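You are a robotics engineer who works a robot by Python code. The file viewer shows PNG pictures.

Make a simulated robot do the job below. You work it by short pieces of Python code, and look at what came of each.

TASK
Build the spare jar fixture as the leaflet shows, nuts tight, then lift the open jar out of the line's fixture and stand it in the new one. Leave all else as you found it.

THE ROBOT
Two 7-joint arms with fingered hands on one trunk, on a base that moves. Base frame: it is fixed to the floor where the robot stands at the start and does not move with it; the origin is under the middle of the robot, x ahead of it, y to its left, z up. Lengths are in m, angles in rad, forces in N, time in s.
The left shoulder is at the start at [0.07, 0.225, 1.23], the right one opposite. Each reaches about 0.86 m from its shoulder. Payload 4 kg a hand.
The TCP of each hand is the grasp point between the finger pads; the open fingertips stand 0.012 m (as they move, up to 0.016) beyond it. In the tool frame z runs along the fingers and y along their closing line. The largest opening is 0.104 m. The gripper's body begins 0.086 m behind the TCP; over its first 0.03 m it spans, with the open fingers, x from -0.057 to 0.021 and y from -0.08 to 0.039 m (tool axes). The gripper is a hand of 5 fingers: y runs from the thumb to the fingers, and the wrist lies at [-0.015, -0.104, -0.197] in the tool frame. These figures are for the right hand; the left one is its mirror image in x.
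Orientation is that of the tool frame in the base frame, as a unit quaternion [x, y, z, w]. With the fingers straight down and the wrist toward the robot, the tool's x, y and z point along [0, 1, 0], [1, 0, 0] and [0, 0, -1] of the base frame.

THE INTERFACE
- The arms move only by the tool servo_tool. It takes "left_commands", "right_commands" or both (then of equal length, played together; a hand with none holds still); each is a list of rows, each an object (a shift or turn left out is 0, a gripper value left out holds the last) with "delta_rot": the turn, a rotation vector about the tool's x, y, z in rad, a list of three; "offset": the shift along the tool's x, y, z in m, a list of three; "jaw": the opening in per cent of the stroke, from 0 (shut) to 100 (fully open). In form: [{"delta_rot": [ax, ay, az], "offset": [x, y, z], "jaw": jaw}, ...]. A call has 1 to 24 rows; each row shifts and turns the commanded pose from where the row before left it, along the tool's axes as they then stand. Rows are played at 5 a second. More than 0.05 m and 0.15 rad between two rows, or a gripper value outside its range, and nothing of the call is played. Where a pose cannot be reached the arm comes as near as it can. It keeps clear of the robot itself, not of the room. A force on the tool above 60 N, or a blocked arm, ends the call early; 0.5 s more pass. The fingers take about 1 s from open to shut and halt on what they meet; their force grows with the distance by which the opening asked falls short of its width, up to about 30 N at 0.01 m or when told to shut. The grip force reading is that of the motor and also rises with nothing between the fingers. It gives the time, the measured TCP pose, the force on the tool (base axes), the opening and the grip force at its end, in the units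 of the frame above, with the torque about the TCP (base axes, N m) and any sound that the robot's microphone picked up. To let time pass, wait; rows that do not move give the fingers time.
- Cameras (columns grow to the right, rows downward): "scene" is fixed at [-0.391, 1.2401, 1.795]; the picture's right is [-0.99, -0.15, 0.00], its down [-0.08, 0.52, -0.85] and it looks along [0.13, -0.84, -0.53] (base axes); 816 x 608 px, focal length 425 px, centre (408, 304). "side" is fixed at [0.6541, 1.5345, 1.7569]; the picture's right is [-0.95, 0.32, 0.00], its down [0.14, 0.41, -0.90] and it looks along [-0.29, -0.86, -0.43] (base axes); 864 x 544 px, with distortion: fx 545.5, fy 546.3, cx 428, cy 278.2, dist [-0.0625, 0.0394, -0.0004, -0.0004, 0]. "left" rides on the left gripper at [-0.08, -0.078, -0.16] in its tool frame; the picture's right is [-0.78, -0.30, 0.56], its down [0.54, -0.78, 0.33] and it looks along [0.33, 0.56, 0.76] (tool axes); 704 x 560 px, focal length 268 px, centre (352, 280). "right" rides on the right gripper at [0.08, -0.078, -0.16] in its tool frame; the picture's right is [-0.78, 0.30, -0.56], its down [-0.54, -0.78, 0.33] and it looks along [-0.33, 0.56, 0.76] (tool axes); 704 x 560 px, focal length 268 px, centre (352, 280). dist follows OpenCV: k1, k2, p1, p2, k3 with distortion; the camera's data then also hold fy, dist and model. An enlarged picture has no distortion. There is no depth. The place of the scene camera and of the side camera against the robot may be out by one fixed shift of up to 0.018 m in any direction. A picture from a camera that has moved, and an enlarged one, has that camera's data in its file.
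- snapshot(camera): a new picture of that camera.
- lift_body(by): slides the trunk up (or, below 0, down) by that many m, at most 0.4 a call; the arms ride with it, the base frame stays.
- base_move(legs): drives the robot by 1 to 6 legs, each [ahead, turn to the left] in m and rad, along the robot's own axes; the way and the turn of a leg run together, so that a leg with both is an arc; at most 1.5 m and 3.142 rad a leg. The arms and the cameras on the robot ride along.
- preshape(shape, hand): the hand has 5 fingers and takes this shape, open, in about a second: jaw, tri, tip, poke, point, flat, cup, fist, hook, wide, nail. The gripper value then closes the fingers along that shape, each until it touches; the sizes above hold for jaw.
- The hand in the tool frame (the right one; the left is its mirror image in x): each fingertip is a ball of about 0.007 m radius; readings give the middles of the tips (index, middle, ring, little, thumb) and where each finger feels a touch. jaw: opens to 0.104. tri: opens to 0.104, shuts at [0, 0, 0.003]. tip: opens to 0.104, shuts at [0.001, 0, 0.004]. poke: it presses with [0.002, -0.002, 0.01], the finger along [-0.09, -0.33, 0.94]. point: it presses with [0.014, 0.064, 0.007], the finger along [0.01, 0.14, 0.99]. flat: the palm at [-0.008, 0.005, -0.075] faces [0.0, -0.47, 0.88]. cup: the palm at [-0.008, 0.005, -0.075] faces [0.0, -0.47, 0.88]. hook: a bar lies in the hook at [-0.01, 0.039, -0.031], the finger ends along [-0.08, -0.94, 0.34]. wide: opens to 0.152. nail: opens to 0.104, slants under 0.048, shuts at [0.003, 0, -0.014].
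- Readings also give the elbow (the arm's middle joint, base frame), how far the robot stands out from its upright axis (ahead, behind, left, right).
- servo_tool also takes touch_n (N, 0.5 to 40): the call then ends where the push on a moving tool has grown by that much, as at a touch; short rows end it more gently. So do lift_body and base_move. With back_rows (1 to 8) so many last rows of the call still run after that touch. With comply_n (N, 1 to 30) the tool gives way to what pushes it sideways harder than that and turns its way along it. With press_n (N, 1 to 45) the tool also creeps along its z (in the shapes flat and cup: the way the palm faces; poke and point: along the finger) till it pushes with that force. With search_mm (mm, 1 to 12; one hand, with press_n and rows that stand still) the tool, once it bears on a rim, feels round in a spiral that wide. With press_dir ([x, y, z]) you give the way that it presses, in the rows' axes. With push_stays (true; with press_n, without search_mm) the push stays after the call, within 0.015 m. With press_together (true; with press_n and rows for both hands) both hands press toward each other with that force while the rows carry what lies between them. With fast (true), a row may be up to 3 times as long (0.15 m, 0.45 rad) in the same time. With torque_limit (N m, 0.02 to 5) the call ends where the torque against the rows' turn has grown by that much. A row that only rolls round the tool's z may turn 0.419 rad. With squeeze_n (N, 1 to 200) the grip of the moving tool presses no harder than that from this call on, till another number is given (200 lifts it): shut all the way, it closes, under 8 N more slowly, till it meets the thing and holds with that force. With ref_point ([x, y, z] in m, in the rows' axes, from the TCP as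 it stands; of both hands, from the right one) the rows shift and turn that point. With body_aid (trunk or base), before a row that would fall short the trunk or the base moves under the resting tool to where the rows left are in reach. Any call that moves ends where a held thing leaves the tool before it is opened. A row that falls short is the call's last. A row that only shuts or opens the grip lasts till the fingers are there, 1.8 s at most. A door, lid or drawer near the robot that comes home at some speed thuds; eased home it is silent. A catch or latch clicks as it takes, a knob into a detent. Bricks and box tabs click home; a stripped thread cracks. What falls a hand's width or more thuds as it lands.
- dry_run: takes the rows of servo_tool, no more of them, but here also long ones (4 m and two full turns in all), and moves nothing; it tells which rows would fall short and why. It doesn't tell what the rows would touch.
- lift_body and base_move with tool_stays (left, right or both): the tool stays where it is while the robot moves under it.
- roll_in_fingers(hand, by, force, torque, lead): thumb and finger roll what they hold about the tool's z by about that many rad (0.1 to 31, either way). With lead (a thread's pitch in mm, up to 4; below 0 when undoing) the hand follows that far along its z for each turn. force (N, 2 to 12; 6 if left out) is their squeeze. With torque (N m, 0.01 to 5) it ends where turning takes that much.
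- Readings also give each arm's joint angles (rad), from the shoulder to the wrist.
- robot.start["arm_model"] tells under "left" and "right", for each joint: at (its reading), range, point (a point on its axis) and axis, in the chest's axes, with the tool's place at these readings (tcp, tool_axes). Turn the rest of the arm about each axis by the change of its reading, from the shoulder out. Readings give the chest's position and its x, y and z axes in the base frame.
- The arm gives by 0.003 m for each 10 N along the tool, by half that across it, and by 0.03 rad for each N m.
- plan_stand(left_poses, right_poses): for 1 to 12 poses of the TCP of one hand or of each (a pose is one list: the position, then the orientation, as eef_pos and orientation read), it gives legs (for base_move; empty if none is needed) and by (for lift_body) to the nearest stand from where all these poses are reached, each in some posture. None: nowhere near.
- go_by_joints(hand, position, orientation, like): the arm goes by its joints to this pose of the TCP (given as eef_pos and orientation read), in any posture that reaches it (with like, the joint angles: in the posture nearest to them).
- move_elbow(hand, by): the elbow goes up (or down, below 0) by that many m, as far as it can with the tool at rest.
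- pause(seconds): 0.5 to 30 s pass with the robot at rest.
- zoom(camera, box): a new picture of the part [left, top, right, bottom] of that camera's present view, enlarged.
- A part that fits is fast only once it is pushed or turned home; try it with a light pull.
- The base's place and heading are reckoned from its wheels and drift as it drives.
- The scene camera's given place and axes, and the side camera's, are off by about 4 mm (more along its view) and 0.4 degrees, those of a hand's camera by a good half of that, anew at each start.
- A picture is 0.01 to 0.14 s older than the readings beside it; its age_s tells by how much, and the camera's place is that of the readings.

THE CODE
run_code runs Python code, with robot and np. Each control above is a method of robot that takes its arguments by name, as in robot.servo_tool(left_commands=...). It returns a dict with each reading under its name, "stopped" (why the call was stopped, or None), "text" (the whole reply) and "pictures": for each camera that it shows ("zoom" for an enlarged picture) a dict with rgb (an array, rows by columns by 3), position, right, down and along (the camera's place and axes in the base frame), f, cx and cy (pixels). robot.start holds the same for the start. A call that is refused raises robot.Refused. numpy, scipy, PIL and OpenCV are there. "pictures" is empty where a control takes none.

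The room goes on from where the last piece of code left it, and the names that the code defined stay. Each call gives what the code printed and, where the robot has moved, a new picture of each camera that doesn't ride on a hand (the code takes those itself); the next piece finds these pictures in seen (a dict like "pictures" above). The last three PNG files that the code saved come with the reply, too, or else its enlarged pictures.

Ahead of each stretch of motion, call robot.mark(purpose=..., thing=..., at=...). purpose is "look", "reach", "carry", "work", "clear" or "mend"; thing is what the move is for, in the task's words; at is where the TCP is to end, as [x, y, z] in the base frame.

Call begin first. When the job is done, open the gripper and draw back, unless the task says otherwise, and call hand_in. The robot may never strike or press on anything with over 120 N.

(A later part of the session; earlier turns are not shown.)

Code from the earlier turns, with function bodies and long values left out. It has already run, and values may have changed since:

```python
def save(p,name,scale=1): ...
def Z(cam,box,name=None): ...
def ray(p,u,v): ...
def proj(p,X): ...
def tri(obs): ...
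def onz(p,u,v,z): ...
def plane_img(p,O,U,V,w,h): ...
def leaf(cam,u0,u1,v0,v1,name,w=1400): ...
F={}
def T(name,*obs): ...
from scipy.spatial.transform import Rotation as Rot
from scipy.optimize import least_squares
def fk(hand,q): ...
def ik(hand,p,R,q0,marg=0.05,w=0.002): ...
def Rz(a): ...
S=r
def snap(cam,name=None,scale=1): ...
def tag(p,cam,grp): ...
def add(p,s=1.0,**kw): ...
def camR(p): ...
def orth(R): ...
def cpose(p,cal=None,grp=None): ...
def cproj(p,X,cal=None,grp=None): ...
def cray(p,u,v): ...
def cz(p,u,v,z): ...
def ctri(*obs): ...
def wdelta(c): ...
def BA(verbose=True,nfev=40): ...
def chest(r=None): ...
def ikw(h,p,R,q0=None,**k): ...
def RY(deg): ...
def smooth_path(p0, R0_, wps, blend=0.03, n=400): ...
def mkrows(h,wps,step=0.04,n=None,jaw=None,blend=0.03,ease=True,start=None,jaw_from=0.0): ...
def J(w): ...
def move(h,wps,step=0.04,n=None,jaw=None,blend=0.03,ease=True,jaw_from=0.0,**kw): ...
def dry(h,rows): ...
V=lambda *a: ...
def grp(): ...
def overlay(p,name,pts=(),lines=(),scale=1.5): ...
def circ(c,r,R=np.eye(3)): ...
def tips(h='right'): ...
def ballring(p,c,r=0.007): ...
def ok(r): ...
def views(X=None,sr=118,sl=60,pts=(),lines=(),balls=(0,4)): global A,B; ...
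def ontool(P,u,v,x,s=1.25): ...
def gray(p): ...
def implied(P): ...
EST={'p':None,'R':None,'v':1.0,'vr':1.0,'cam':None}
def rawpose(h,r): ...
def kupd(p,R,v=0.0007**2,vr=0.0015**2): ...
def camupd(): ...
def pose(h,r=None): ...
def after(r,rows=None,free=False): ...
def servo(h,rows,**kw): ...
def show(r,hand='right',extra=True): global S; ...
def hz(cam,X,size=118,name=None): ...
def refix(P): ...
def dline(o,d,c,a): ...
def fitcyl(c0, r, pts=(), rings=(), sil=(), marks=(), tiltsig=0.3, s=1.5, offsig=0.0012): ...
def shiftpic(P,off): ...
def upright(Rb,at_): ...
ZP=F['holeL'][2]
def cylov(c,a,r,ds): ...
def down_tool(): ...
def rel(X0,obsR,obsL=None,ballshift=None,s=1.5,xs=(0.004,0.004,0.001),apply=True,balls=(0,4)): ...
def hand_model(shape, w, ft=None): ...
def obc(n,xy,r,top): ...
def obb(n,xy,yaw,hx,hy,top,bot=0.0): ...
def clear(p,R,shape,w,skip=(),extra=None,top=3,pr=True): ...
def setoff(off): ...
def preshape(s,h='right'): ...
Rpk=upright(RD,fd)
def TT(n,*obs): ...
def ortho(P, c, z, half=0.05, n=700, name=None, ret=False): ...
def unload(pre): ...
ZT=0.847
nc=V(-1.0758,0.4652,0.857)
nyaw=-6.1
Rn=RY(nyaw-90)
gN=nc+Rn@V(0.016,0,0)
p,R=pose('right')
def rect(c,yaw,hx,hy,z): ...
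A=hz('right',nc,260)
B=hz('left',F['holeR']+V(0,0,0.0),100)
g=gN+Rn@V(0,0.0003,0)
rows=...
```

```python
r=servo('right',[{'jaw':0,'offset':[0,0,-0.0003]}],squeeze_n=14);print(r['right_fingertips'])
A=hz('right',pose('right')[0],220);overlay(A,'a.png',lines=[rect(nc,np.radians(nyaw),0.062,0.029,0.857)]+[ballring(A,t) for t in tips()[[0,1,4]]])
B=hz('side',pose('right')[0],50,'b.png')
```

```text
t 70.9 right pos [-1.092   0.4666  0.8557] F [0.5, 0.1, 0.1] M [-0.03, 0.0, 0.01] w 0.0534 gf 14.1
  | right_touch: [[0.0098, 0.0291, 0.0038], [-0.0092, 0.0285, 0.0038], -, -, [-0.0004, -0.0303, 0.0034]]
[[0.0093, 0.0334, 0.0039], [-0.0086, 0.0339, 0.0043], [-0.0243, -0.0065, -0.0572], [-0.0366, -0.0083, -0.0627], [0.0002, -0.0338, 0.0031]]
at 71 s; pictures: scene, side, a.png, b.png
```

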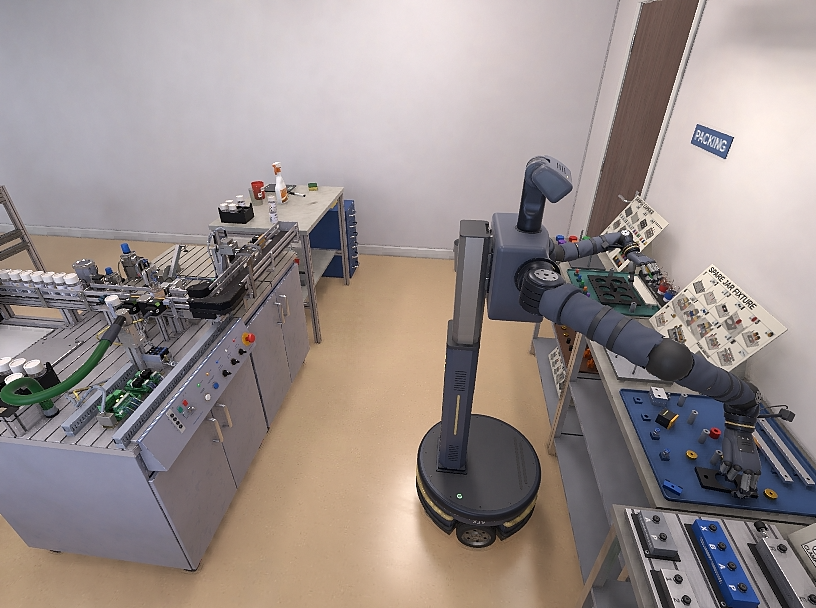

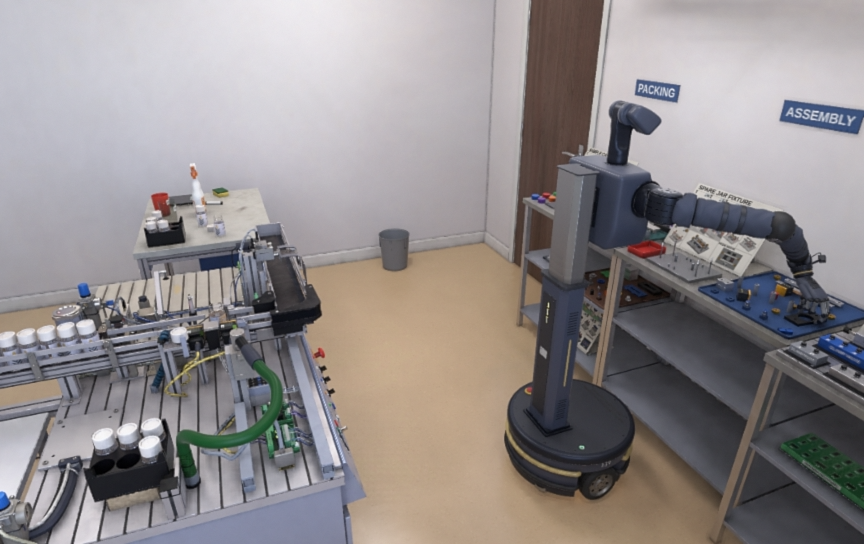

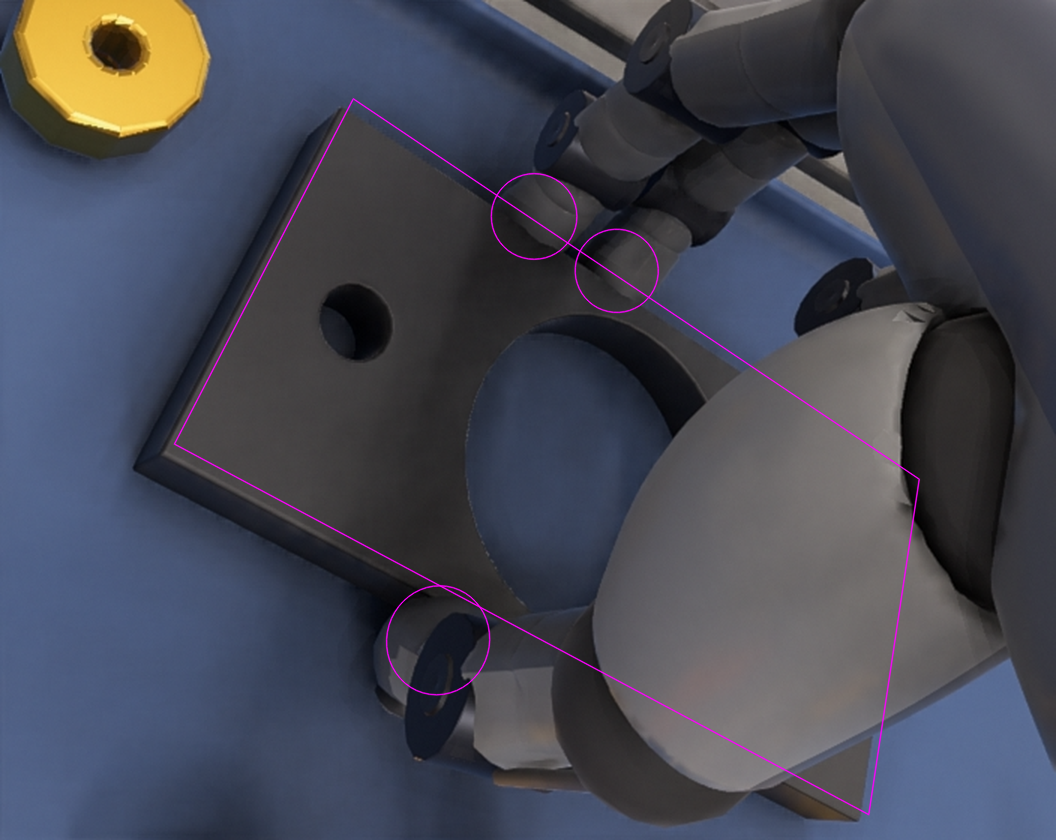

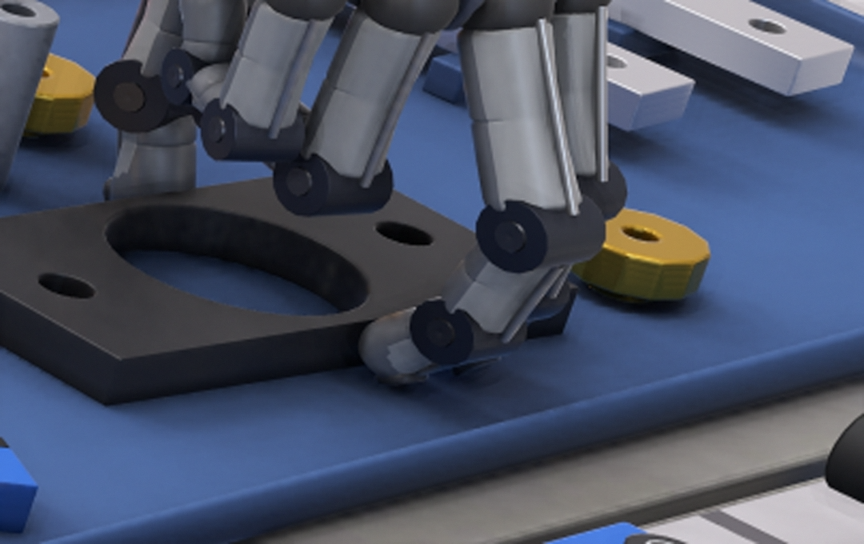

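```python
for n,u,v,x in [('tip',390,350,-0.0086),('DIP',440,331,-0.017),('PIP',510,237,-0.018),('ringPIP',299,182,-0.035),('litPIP',220,133,-0.05),('thIP',123,95,-0.009)]: print(n,ontool(B,u,v,x,1))
for n,u,v,x in [('DIP',560,130,0.017),('PIP',652,42,0.018),('thIP',440,688,0.01)]: print(n,ontool(A,u,v,x,1.5))
def intool(P,u,v,z,s=1.5):
    p,R=pose('right');o,d=cray(P,u/s,v/s);o=R.T@(o-p);d=R.T@d
    return o+d*(z-o[2])/d[2]
for z in (0.0,0.001,0.002):
    Q=[intool(A,*uv,z) for uv in [(345,105),(164,449),(859,818),(356,322)]];print(z,np.array(Q),np.linalg.norm(Q[0]-Q[1]),np.linalg.norm(Q[2]-Q[1]))
```

```text
tip [-0.0086  0.0327  0.0035]
DIP [-0.017   0.0475 -0.0106]
PIP [-0.018   0.0556 -0.0381]
ringPIP [-0.035   0.0212 -0.0354]
litPIP [-0.05    0.0124 -0.0449]
thIP [-0.009  -0.0424 -0.0202]
DIP [ 0.017   0.039  -0.0115]
PIP [ 0.018   0.0444 -0.0337]
thIP [ 0.01   -0.0453 -0.0218]
0.0 [[ 0.0461  0.0283 -0.    ]
 [ 0.0462 -0.0294  0.    ]
 [-0.0779 -0.0294  0.    ]
 [ 0.0305 -0.0011  0.    ]] 0.057714928063594156 0.12412940579827825
0.001 [[ 0.0459  0.029   0.001 ]
 [ 0.046  -0.0291  0.001 ]
 [-0.0789 -0.0291  0.001 ]
 [ 0.0302 -0.0006  0.001 ]] 0.058076031315271705 0.1249060425119751
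0.002 [[ 0.0457  0.0296  0.002 ]
 [ 0.0458 -0.0288  0.002 ]
 [-0.0799 -0.0288  0.002 ]
 [ 0.0299 -0.0002  0.002 ]] 0.05843713456694927 0.12568267922567197
at 71 s; pictures: none, as the robot has not moved
```

```python
PY=0.25;RP=RY(PY)
PC=(F['holeL']+F['holeR'])/2
nt=V(-0.016,-0.0005,0.0)
g=PC+V(0,0,0.0285+0.004+0.0105)-RP@nt
p,R=pose('right')
robot.mark(purpose='carry',thing='nest plate',at=(g-V(0,0,0.028)).tolist())
rows=mkrows('right',[(p+V(0,0,0.075),R),(V(-1.05,0.30,0.965),RY(-60)),(V(g[0],g[1]+0.02,0.965),RP),(g+V(0,0,0.02),RP),(g,RP)],step=0.04,blend=0.035);print(len(rows))
ok(servo('right',rows));print(pose('right')[0]-g,S['right_fingertips'])
p,R=pose('right')
def boxl(p,R,c,hx,hy,z0,z1):
    T=lambda z:[p+R@(c+V(a*hx,b*hy,z)) for a,b in((1,1),(1,-1),(-1,-1),(-1,1),(1,1))]
    return [T(z0),T(z1)]
DL=F['holeL']+V(0,0,0.0285);DR=F['holeR']+V(0,0,0.0285)
ls=boxl(p,R,nt,0.062,0.029,0,0.0105)+[circ(p+R@(nt+V(s*0.046,0,0)),0.0055) for s in(1,-1)]
views(p+R@(nt+V(0.02,0,0.005)),sr=240,sl=130,lines=ls,pts=[DL,DR,F['studFL'],F['studBL'],F['pinH1'],F['holeL']],balls=[])
```

```text
20
t 75.3 right pos [-1.0035 -0.041   0.9003] F [-0.4, -0.1, -0.8] M [-0.03, -0.01, 0.01] w 0.0511 gf 13.8
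  | right_touch: [[0.0089, 0.0286, 0.0036], [-0.0092, 0.0296, 0.0038], -, -, [-0.0009, -0.0287, 0.0032]]
[0.0017 0.0024 0.0006] [[0.009, 0.032, 0.0046], [-0.0086, 0.0339, 0.0043], [-0.0245, -0.004, -0.0655], [-0.0365, -0.0065, -0.0715], [-0.0013, -0.0337, 0.0031]]
at 75 s; pictures: scene, side, a.png, b.png
```

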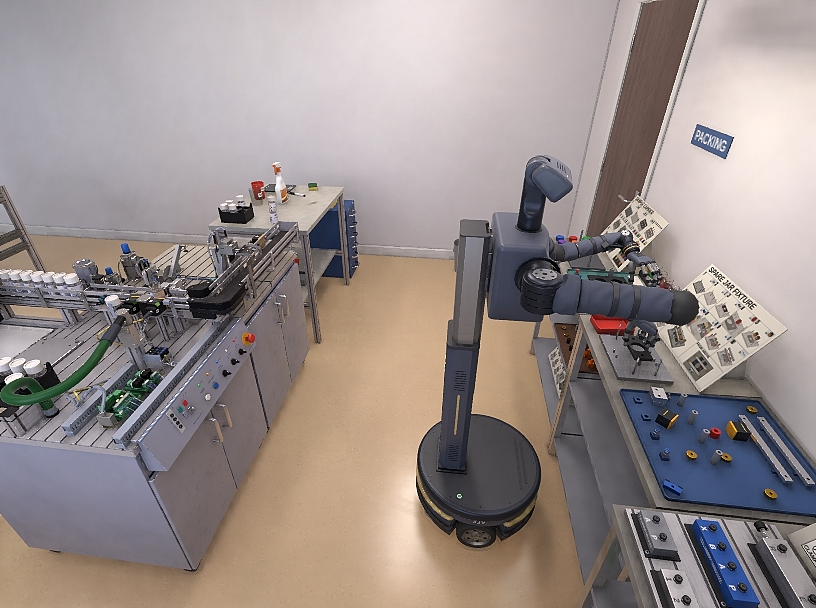

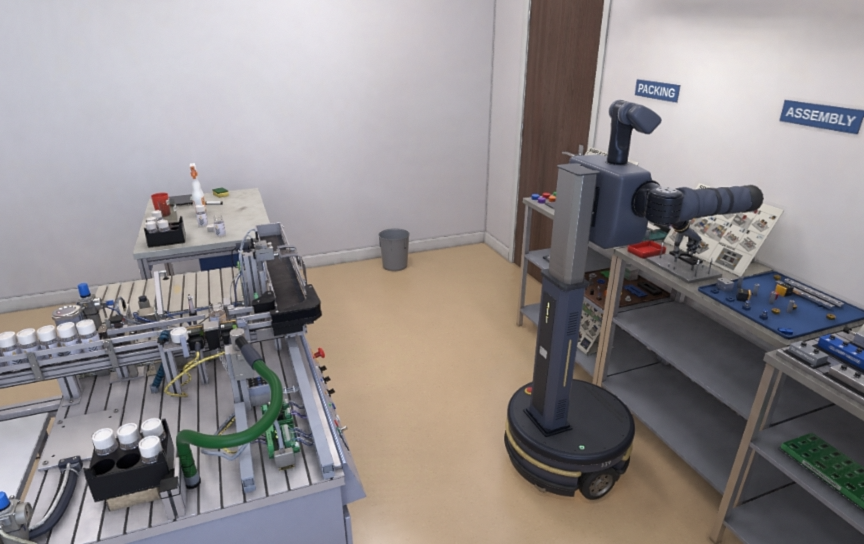

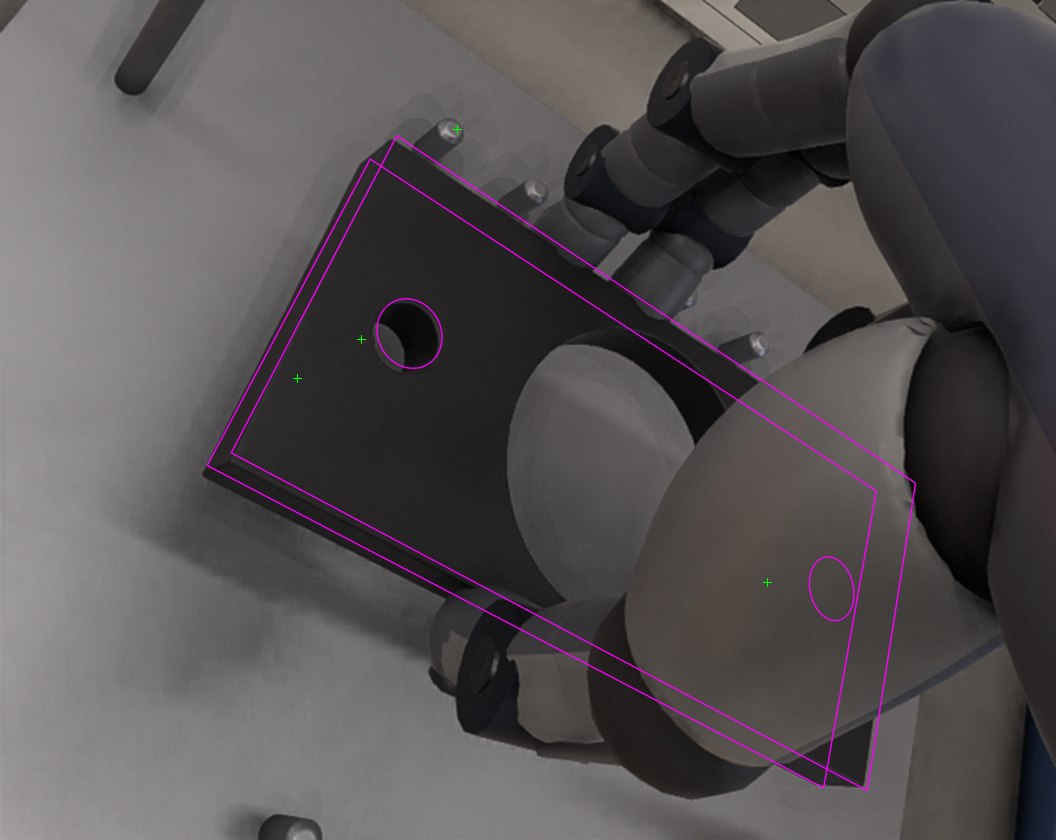

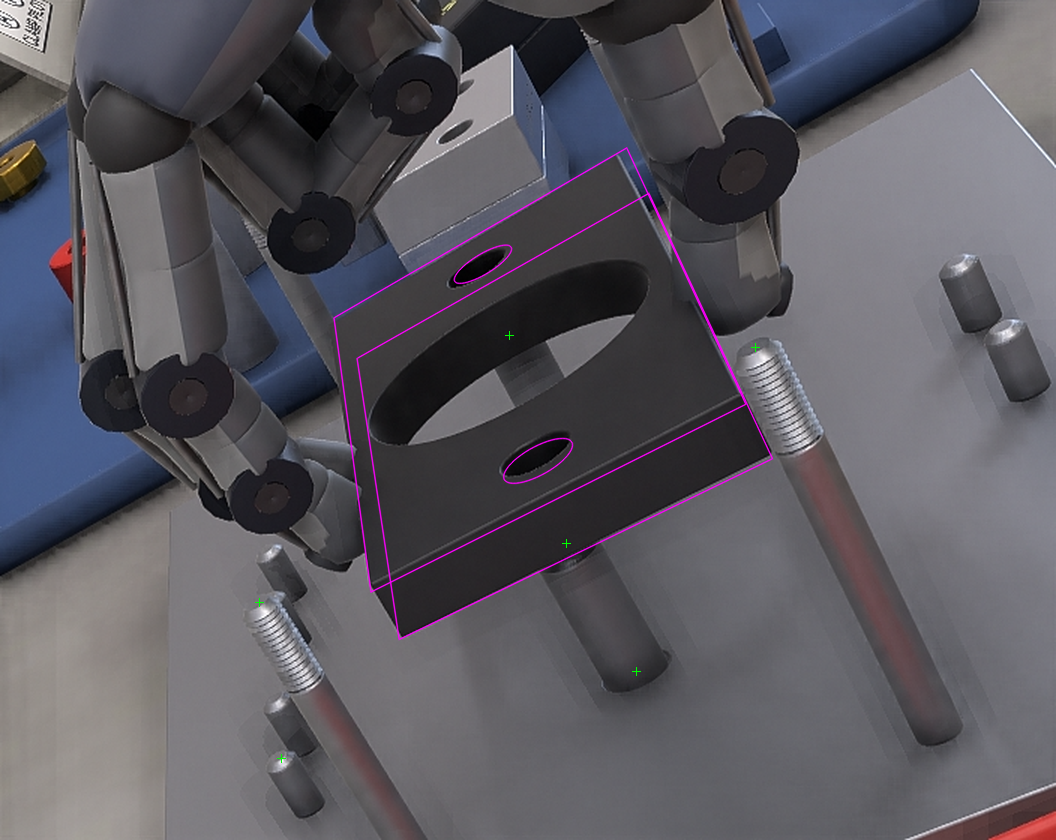

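```python
def fitrigid(c0,R0_,pts,marks=(),s=1.5,offsig=0.0012,rotsig=0.2,sig=0.0002):
    def rr_(P,u,v,x):
        o,dd=cray(P,u/s,v/s);return (o+x[6:9] if P['cam']=='right' else o),dd
    def f(x):
        R=Rot.from_rotvec(x[3:6]).as_matrix()@R0_;res=[]
        for P,u,v,X in pts:
            o,dd=rr_(P,u,v,x);res+=list(np.cross(x[:3]+R@np.array(X)-o,dd))
        for P,u,v,X in marks:
            o,dd=rr_(P,u,v,x);res+=list(np.cross(X-o,dd))
        return np.r_[np.array(res)/sig,(x[:3]-c0)/0.02,x[3:6]/rotsig,x[6:9]/offsig]
    o=least_squares(f,np.r_[c0,0,0,0,0,0,0],x_scale=[1e-3]*3+[0.03]*3+[1e-3]*3)
    R=Rot.from_rotvec(o.x[3:6]).as_matrix()@R0_
    print('c',o.x[:3],'rot deg (world, from start guess)',np.degrees(o.x[3:6]).round(2),'off',o.x[6:9],'res mm',(np.linalg.norm(o.fun[:-9].reshape(-1,3),axis=1)*sig*1000).round(2))
    return o.x[:3],R,o.x[6:9]
a_,b_,t_=0.062,0.029,0.0105
c,Rp,off=fitrigid(p+R@nt,RP,[(A,393,139,(a_,b_,0)),(A,231,456,(a_,-b_,0)),(A,864,787,(-a_,-b_,0)),(A,202,474,(a_,-b_,t_)),(A,361,164,(a_,b_,t_)),(A,406,336,(0.046,0,0)),
 (B,535,456,(0.046,0,0)),(B,477,267,(-0.046,0,0)),(B,370,586,(a_,b_,0)),(B,400,637,(a_,b_,t_)),(B,771,458,(a_,-b_,t_)),(B,334,320,(-a_,b_,0)),(B,619,152,(-a_,-b_,0))],
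 marks=[(A,451,129,F['pinH1']),(A,537,191,F['pinH2']),(A,761,343,F['pinH4'])])
print('L',c+Rp@V(0.046,0,t_)-DL,'R',c+Rp@V(-0.046,0,t_)-DR)
```

```text
c [-1.0035 -0.0246  0.9003] rot deg (world, from start guess) [-0.38 -0.02  0.74] off [-0.0008  0.0005  0.0005] res mm [0.24 0.56 0.32 0.39 0.7  0.18 0.39 0.23 0.54 0.18 0.66 0.82 0.38 0.55 0.41 0.45]
L [0.0018 0.0027 0.0049] R [0.0007 0.0028 0.0043]
at 75 s; pictures: none, as the robot has not moved
```

```python
setoff(off)
def handfor(c,Rp,cg,Rg):
    p,R=pose('right');D=Rg@Rp.T
    return cg+D@(p-c),D@R
cg=PC+V(0,0,t_)
pg,Rg=handfor(c,Rp,cg,RP)
r=move('right',[(pg+V(0,0,0.0315),Rg)],n=2,ease=False)
r=move('right',[(pg+V(0,0,0.0),Rg)],step=0.005,ease=False,touch_n=5)
p,R=pose('right');print('height over seat',p[2]-pg[2])
views(PC+V(0,-0.02,0.012),sr=240,sl=130,lines=[rect(PC,np.radians(PY),0.029,0.062,ZP),rect(PC,np.radians(PY),0.029,0.062,ZP+t_)],pts=[DL,DR],balls=[])
```

```text
t 76.2 right pos [-1.0056 -0.0438  0.8987] F [0.7, -0.5, -1.3] M [0.0, -0.01, 0.0] w 0.0514 gf 14.7
  | right_touch: [[0.0094, 0.0286, 0.004], [-0.009, 0.0295, 0.0039], -, -, [-0.0005, -0.0287, 0.0025]]
  err mm [ 0.1 -0.4 -0.4] deg [ 0.11  0.02 -0.2 ]
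t 77.3 right pos [-1.0056 -0.0442  0.8956] F [-0.2, -0.8, 0.0] M [0.0, -0.03, 0.01] w 0.0512 gf 13.5
  | right_touch: [[0.0086, 0.0291, 0.0035], [-0.0081, 0.0286, 0.0049], -, -, [-0.0007, -0.0295, 0.0032]]
  | stopped in row 3 (right hand): the force on the tool changed by as much as was asked; the commanded pose now lies on the row's line, as far along as the tool got
  err mm [ 0.1 -0.8 28. ] deg [ 0.1   0.06 -0.27]
height over seat 0.028003636248006503
at 77 s; pictures: scene, side, a.png, b.png
```

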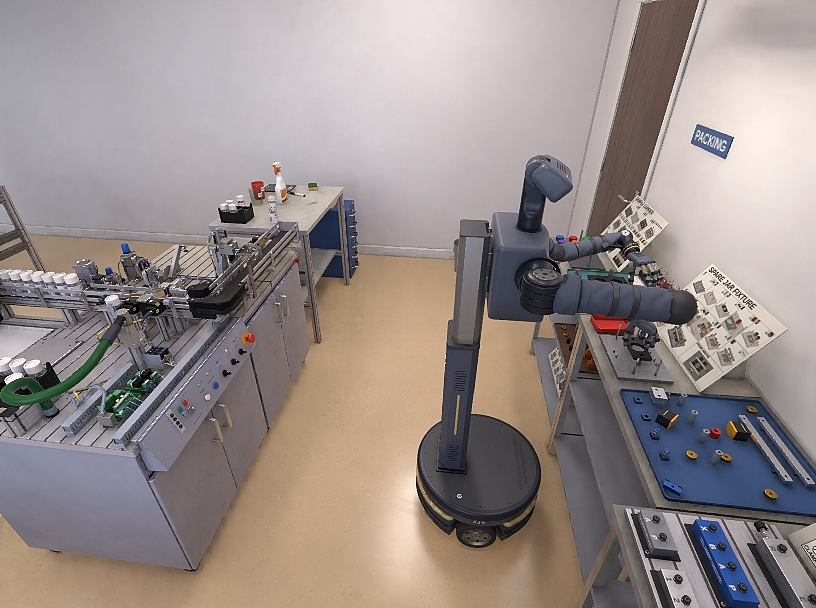

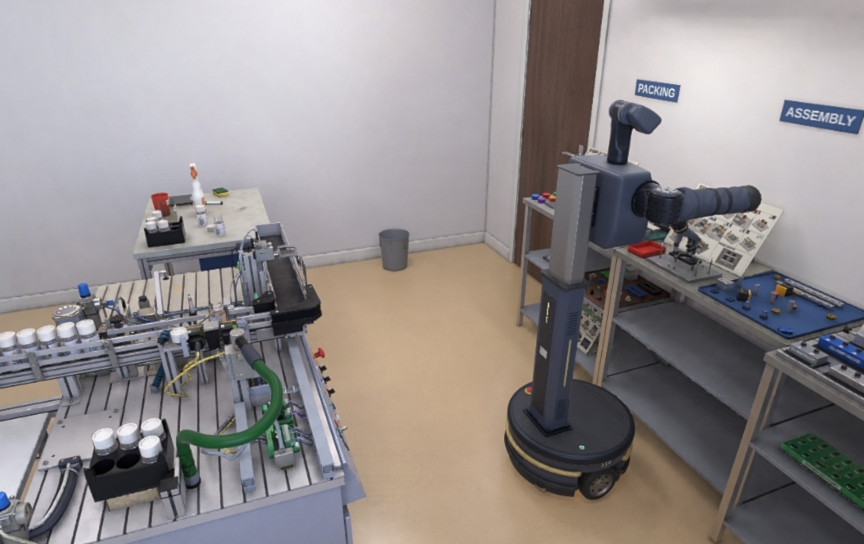

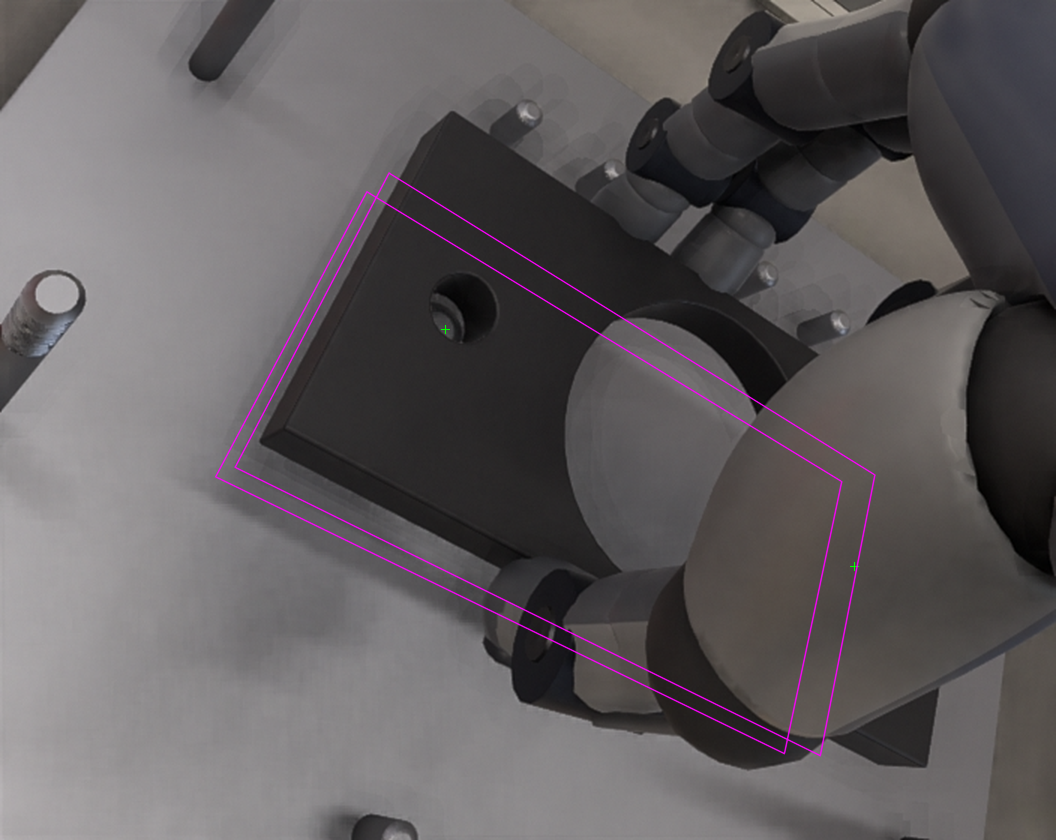

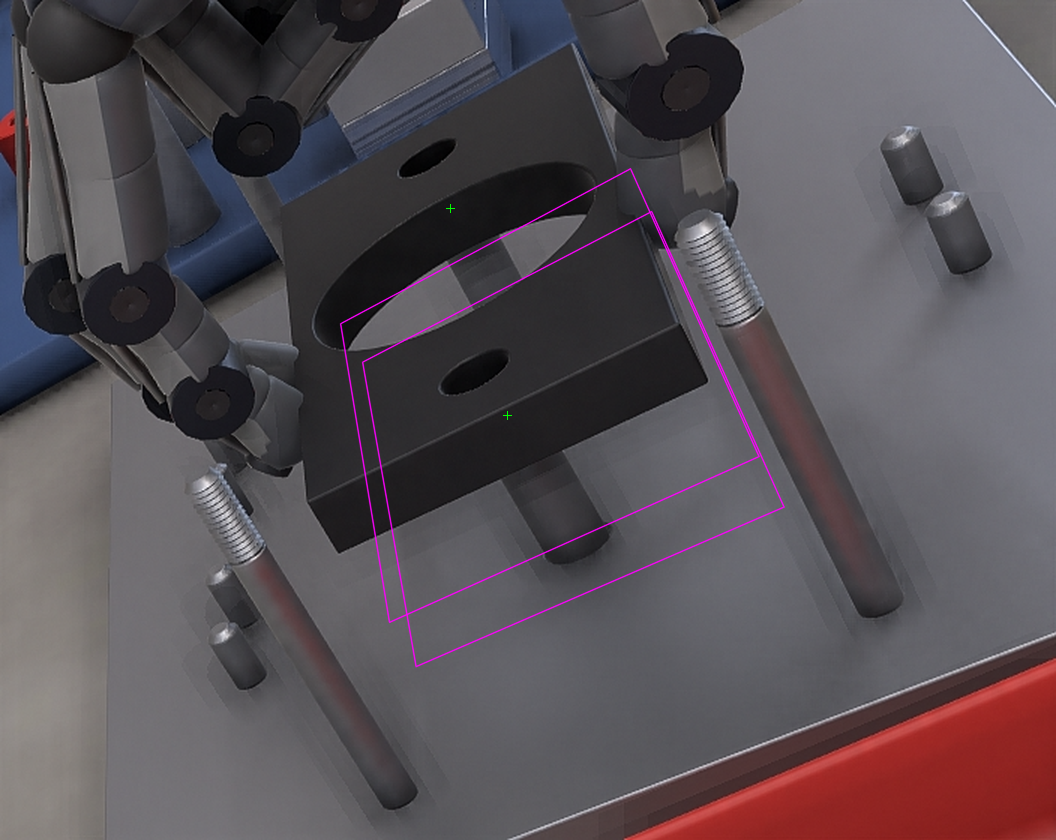

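```python
A=hz('right',DL+V(0,0,0.005),70);overlay(A,'a.png',lines=[circ(DL,0.0035),circ(DL-V(0,0,0.0015),0.005)])
Sc=hz('scene',DR,40);overlay(Sc,'b.png',lines=[circ(DR+V(0,0,0.0105),0.0055),circ(F['holeR'],0.005)],scale=1.2)
Sd=hz('side',DR,50);overlay(Sd,'c.png',lines=[circ(DR+V(0,0,0.0105),0.0055),circ(F['holeR'],0.005)],scale=1.2)
```

```text
at 77 s; pictures: a.png, b.png, c.png
```

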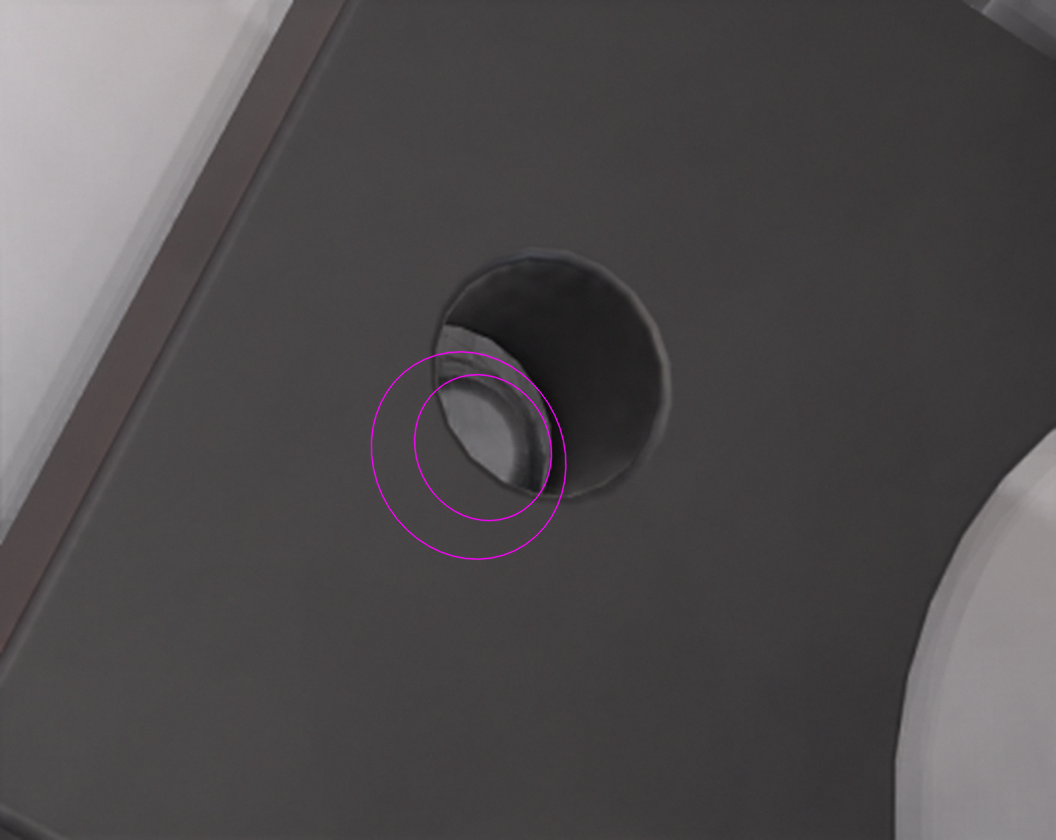

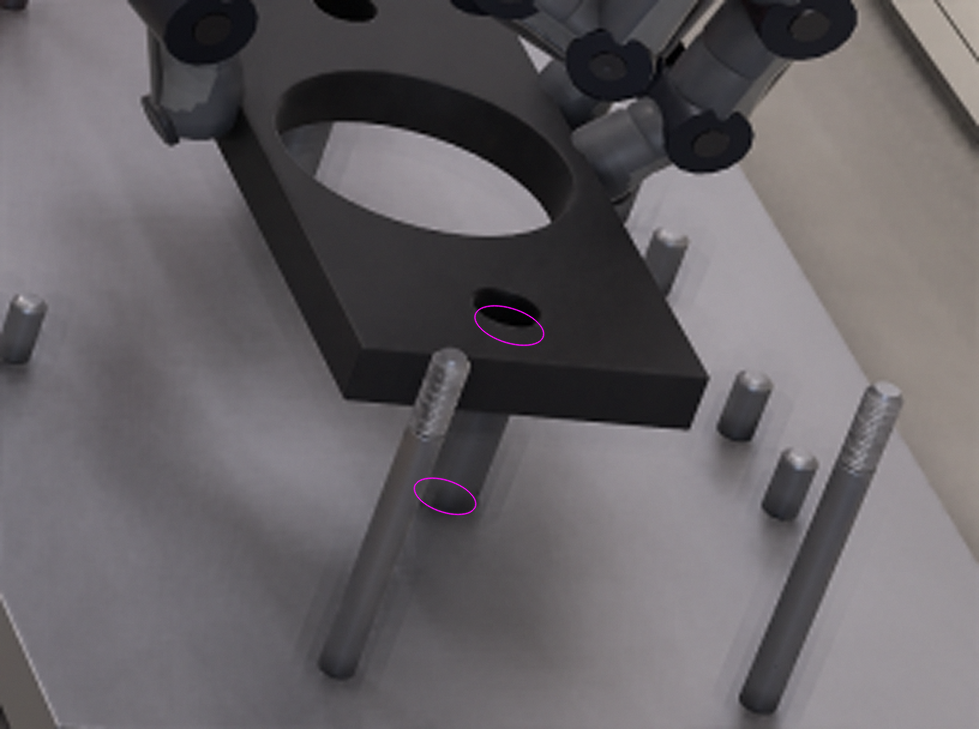

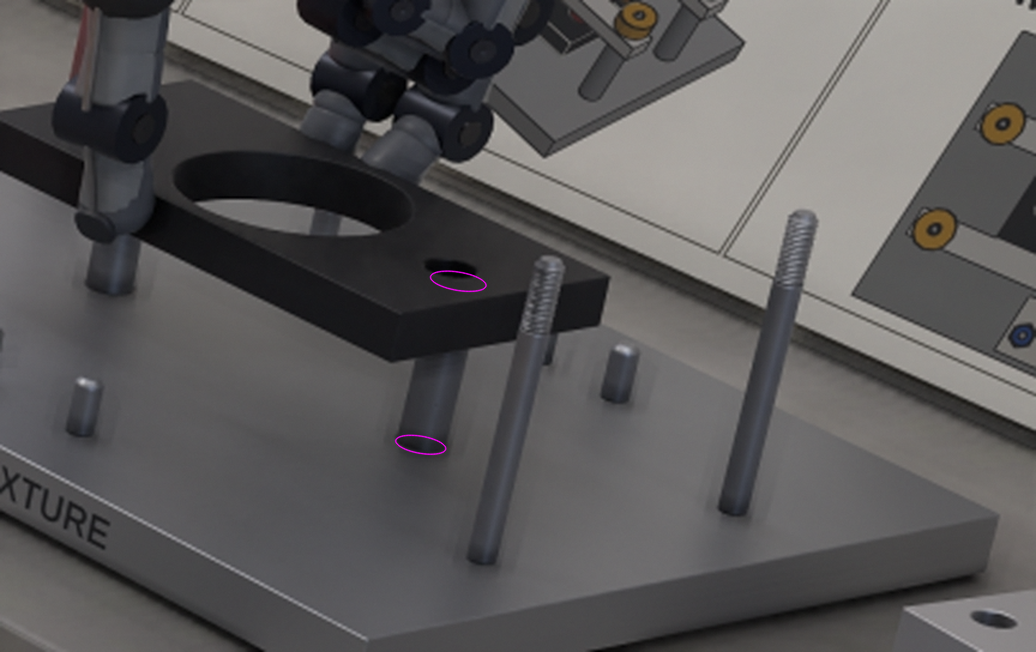

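```python
p,R=pose('right')
A2=hz('right',PC+V(0,-0.02,0.012),240);B2=hz('left',PC+V(0,-0.02,0.012),130)
for P,uv in((Sc,[('studFR',452,358),('studBR',885,391),('pinH4',799,457),('pinH3',753,379),('pinC2',28,302)]),(Sd,[('studFR',549,262),('studBR',803,215),('pinH4',624,350),('pinC2',88,382)])):
    d=np.array([np.array([u,v])/1.2-cproj(P,F[n]) for n,u,v in uv]);print(d.round(1));d=d.mean(0);P['cx']+=d[0];P['cy']+=d[1]
k=1.5/1.2
c,Rp,off=fitrigid(p+R@nt,RP,[(A2,452,111,(a_,b_,0)),(A2,285,428,(a_,-b_,0)),(A2,926,766,(-a_,-b_,0)),(A2,259,440,(a_,-b_,t_)),(A2,464,309,(0.046,0,0)),
 (B2,475,371,(0.046,0,0)),(B2,428,158,(-0.046,0,0)),(B2,307,502,(a_,b_,0)),(B2,339,552,(a_,b_,t_)),(B2,708,381,(a_,-b_,t_)),(B2,678,323,(a_,-b_,0)),(B2,573,43,(-a_,-b_,0)),
 (Sc,507*k,308*k,(-0.046,0,0)),(Sc,362*k,346*k,(-a_,-b_,0)),(Sc,708*k,377*k,(-a_,b_,0)),(Sd,451*k,269*k,(-0.046,0,0)),(Sd,400*k,313*k,(-a_,-b_,0)),(Sd,609*k,277*k,(-a_,b_,0))],
 marks=[(A2,531,112,F['pinH1']),(A2,767,273,F['pinH3']),(A2,841,322,F['pinH4']),(A2,57,294,F['studFL'])])
print('L',c+Rp@V(0.046,0,t_)-DL,'R',c+Rp@V(-0.046,0,t_)-DR)
print('dowel L top',cz(shiftpic(A,off),457/1.5,450/1.5,DL[2])-DL)
```

```text
[[ 1.6 -1.1]
 [ 1.2 -1.6]
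 [ 0.  -0.2]
 [-0.8 -0.3]
 [-0.2 -0.5]]
[[-1.  -1.1]
 [-0.9 -1.5]
 [-0.4  1. ]
 [-0.1  0.3]]
c [-1.0049 -0.0296  0.8969] rot deg (world, from start guess) [ 0.96 -0.01 -0.91] off [-0.0008 -0.0004  0.0009] res mm [0.33 0.34 0.25 0.09 0.28 0.31 0.31 0.39 0.62 0.63 0.55 0.51 0.33 0.49 0.43 0.33 0.21 0.43 0.46 0.25 0.19 0.38]
L [-0.0009 -0.002   0.0004] R [ 0.0006 -0.0019  0.002 ]
dowel L top [-0.0003 -0.0013  0.    ]
at 77 s; pictures: 261_zoom.png, 263_zoom.png
```

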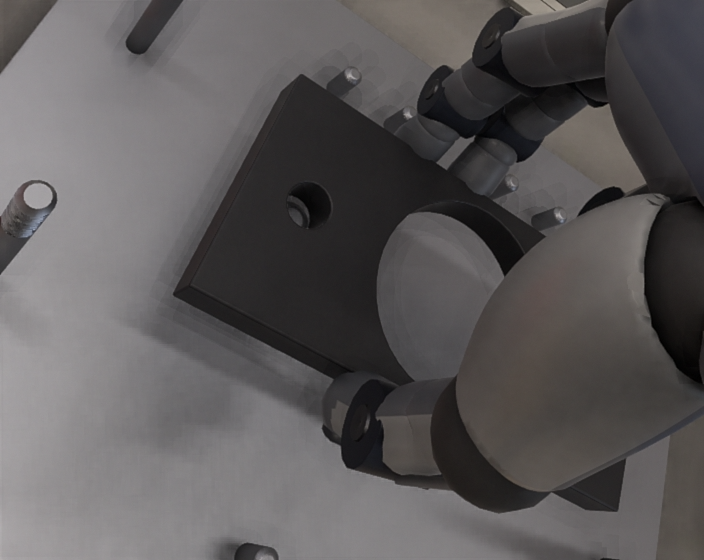

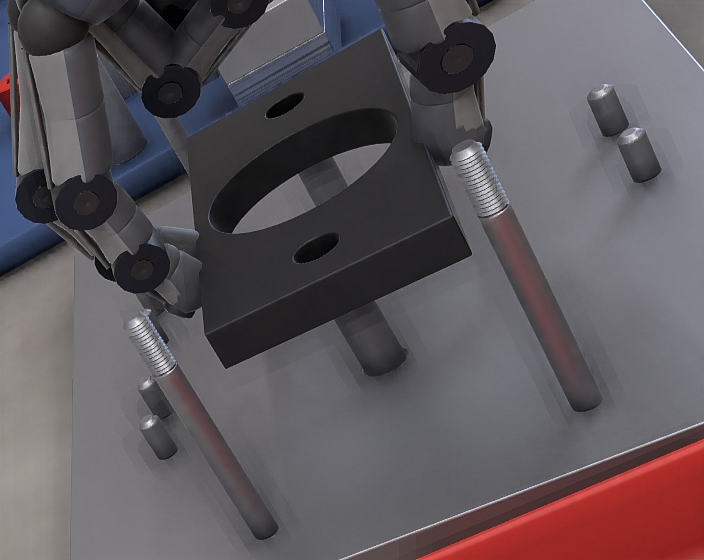

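```python
setoff(off)
cg=PC+V(0,-0.0005,t_)
pg,Rg=handfor(c,Rp,cg,RP)
p,R=pose('right')
ok(move('right',[(V(pg[0],pg[1],pg[2]+0.0300),Rg)],n=2,ease=False))
r=move('right',[(pg+V(0,0,0.0),Rg)],step=0.005,ease=False,touch_n=7,comply_n=2)
p,R=pose('right');print('height over seat',p[2]-pg[2])
views(PC+V(0,-0.02,0.012),sr=240,sl=130,lines=[rect(PC,np.radians(PY),0.029,0.062,ZP),rect(PC,np.radians(PY),0.029,0.062,ZP+t_)],pts=[DL,DR],balls=[])
```

```text
t 78.0 right pos [-1.0063 -0.0438  0.8972] F [0.5, 0.4, -0.3] M [0.03, -0.03, 0.0] w 0.0511 gf 13.9
  | right_touch: [[0.0081, 0.0295, 0.0039], [-0.0086, 0.029, 0.0044], -, -, [0.0003, -0.0288, 0.0033]]
  err mm [-0.3 -0.9  0.1] deg [-0.08  0.34 -0.01]
t 79.3 right pos [-1.0067 -0.0449  0.8856] F [0.2, -0.3, -1.0] M [0.04, -0.01, -0.01] w 0.051 gf 13.7
  | right_touch: [[0.0091, 0.0293, 0.004], [-0.0072, 0.0291, 0.0039], -, -, [0.0002, -0.0289, 0.0029]]
  | stopped in row 5 (right hand): the force on the tool changed by as much as was asked; the commanded pose now lies on the row's line, as far along as the tool got
  err mm [-0.7 -2.  18.5] deg [ 0.03 -0.18  0.06]
height over seat 0.018530261651096835
at 79 s; pictures: scene, side, a.png, b.png
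```

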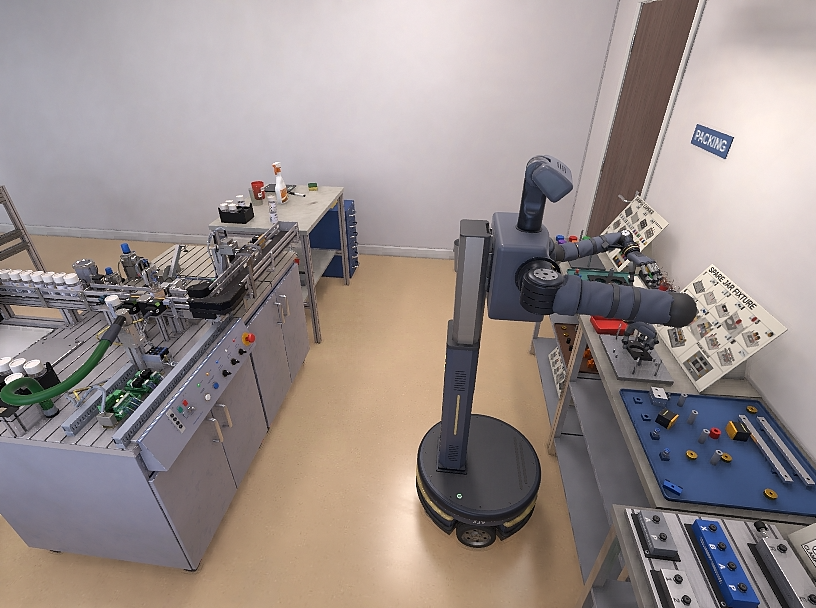

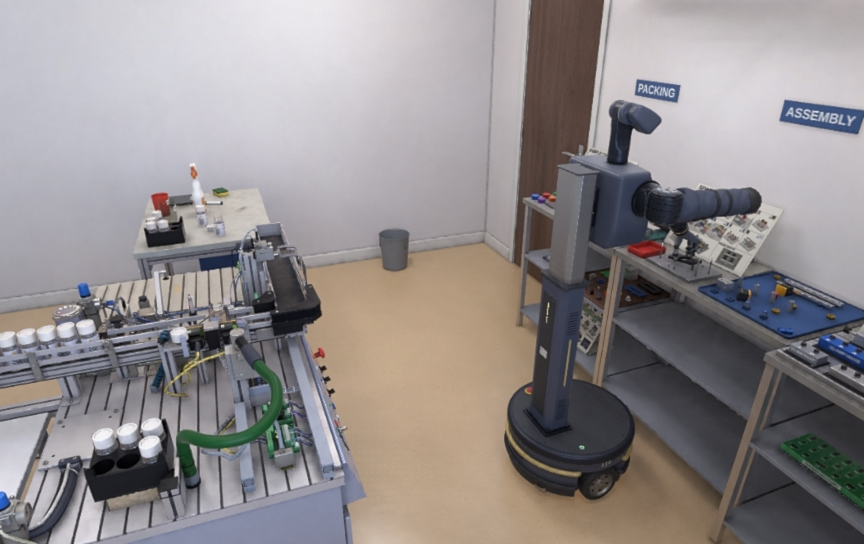

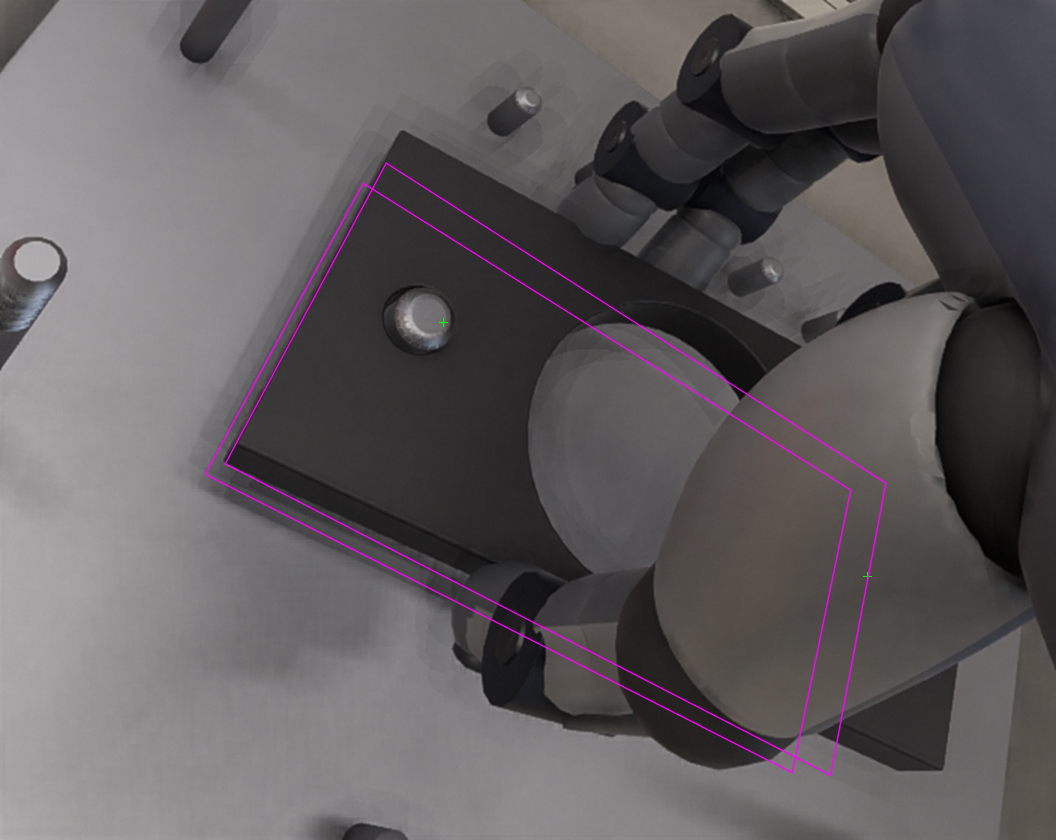

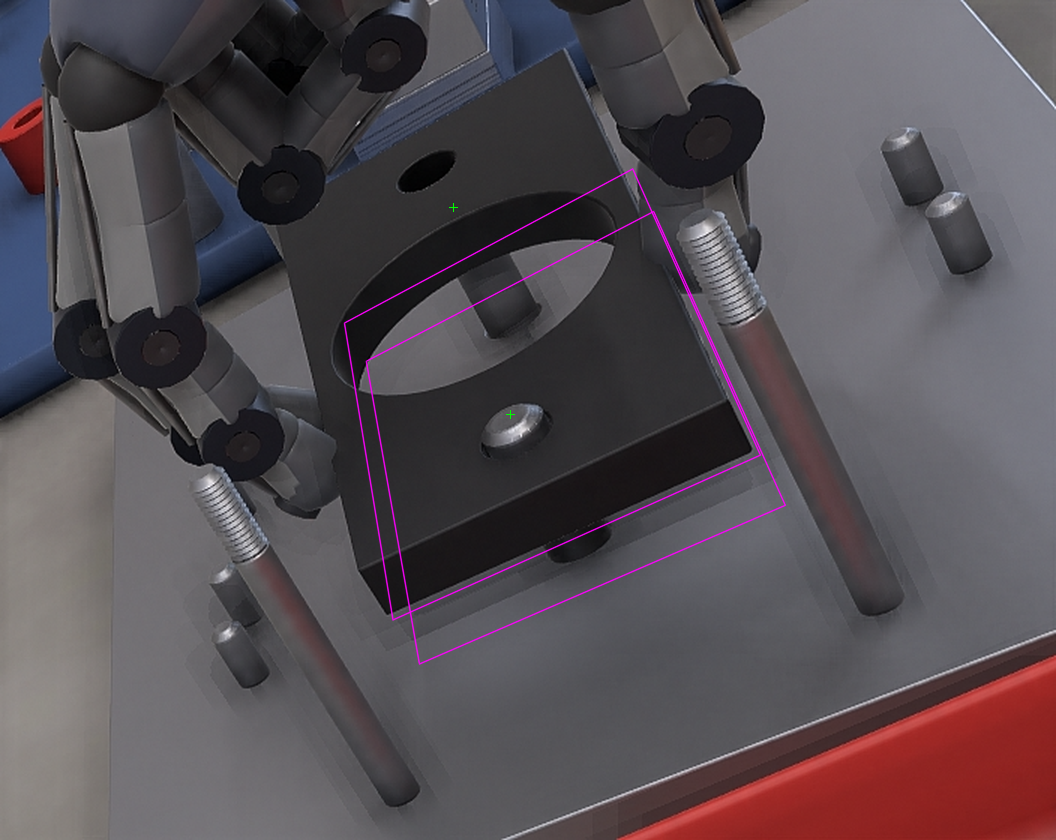

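```python
Sc=hz('scene',PC+V(0,0.02,0.02),50);overlay(Sc,'a.png',pts=[DR,DL],scale=1.5)
Sd=hz('side',PC+V(0,0.02,0.02),55);overlay(Sd,'b.png',pts=[DR,DL],scale=1.5)
A3=hz('right',DL,70);overlay(A3,'c.png',pts=[DL])
```

```text
at 79 s; pictures: a.png, b.png, c.png
```

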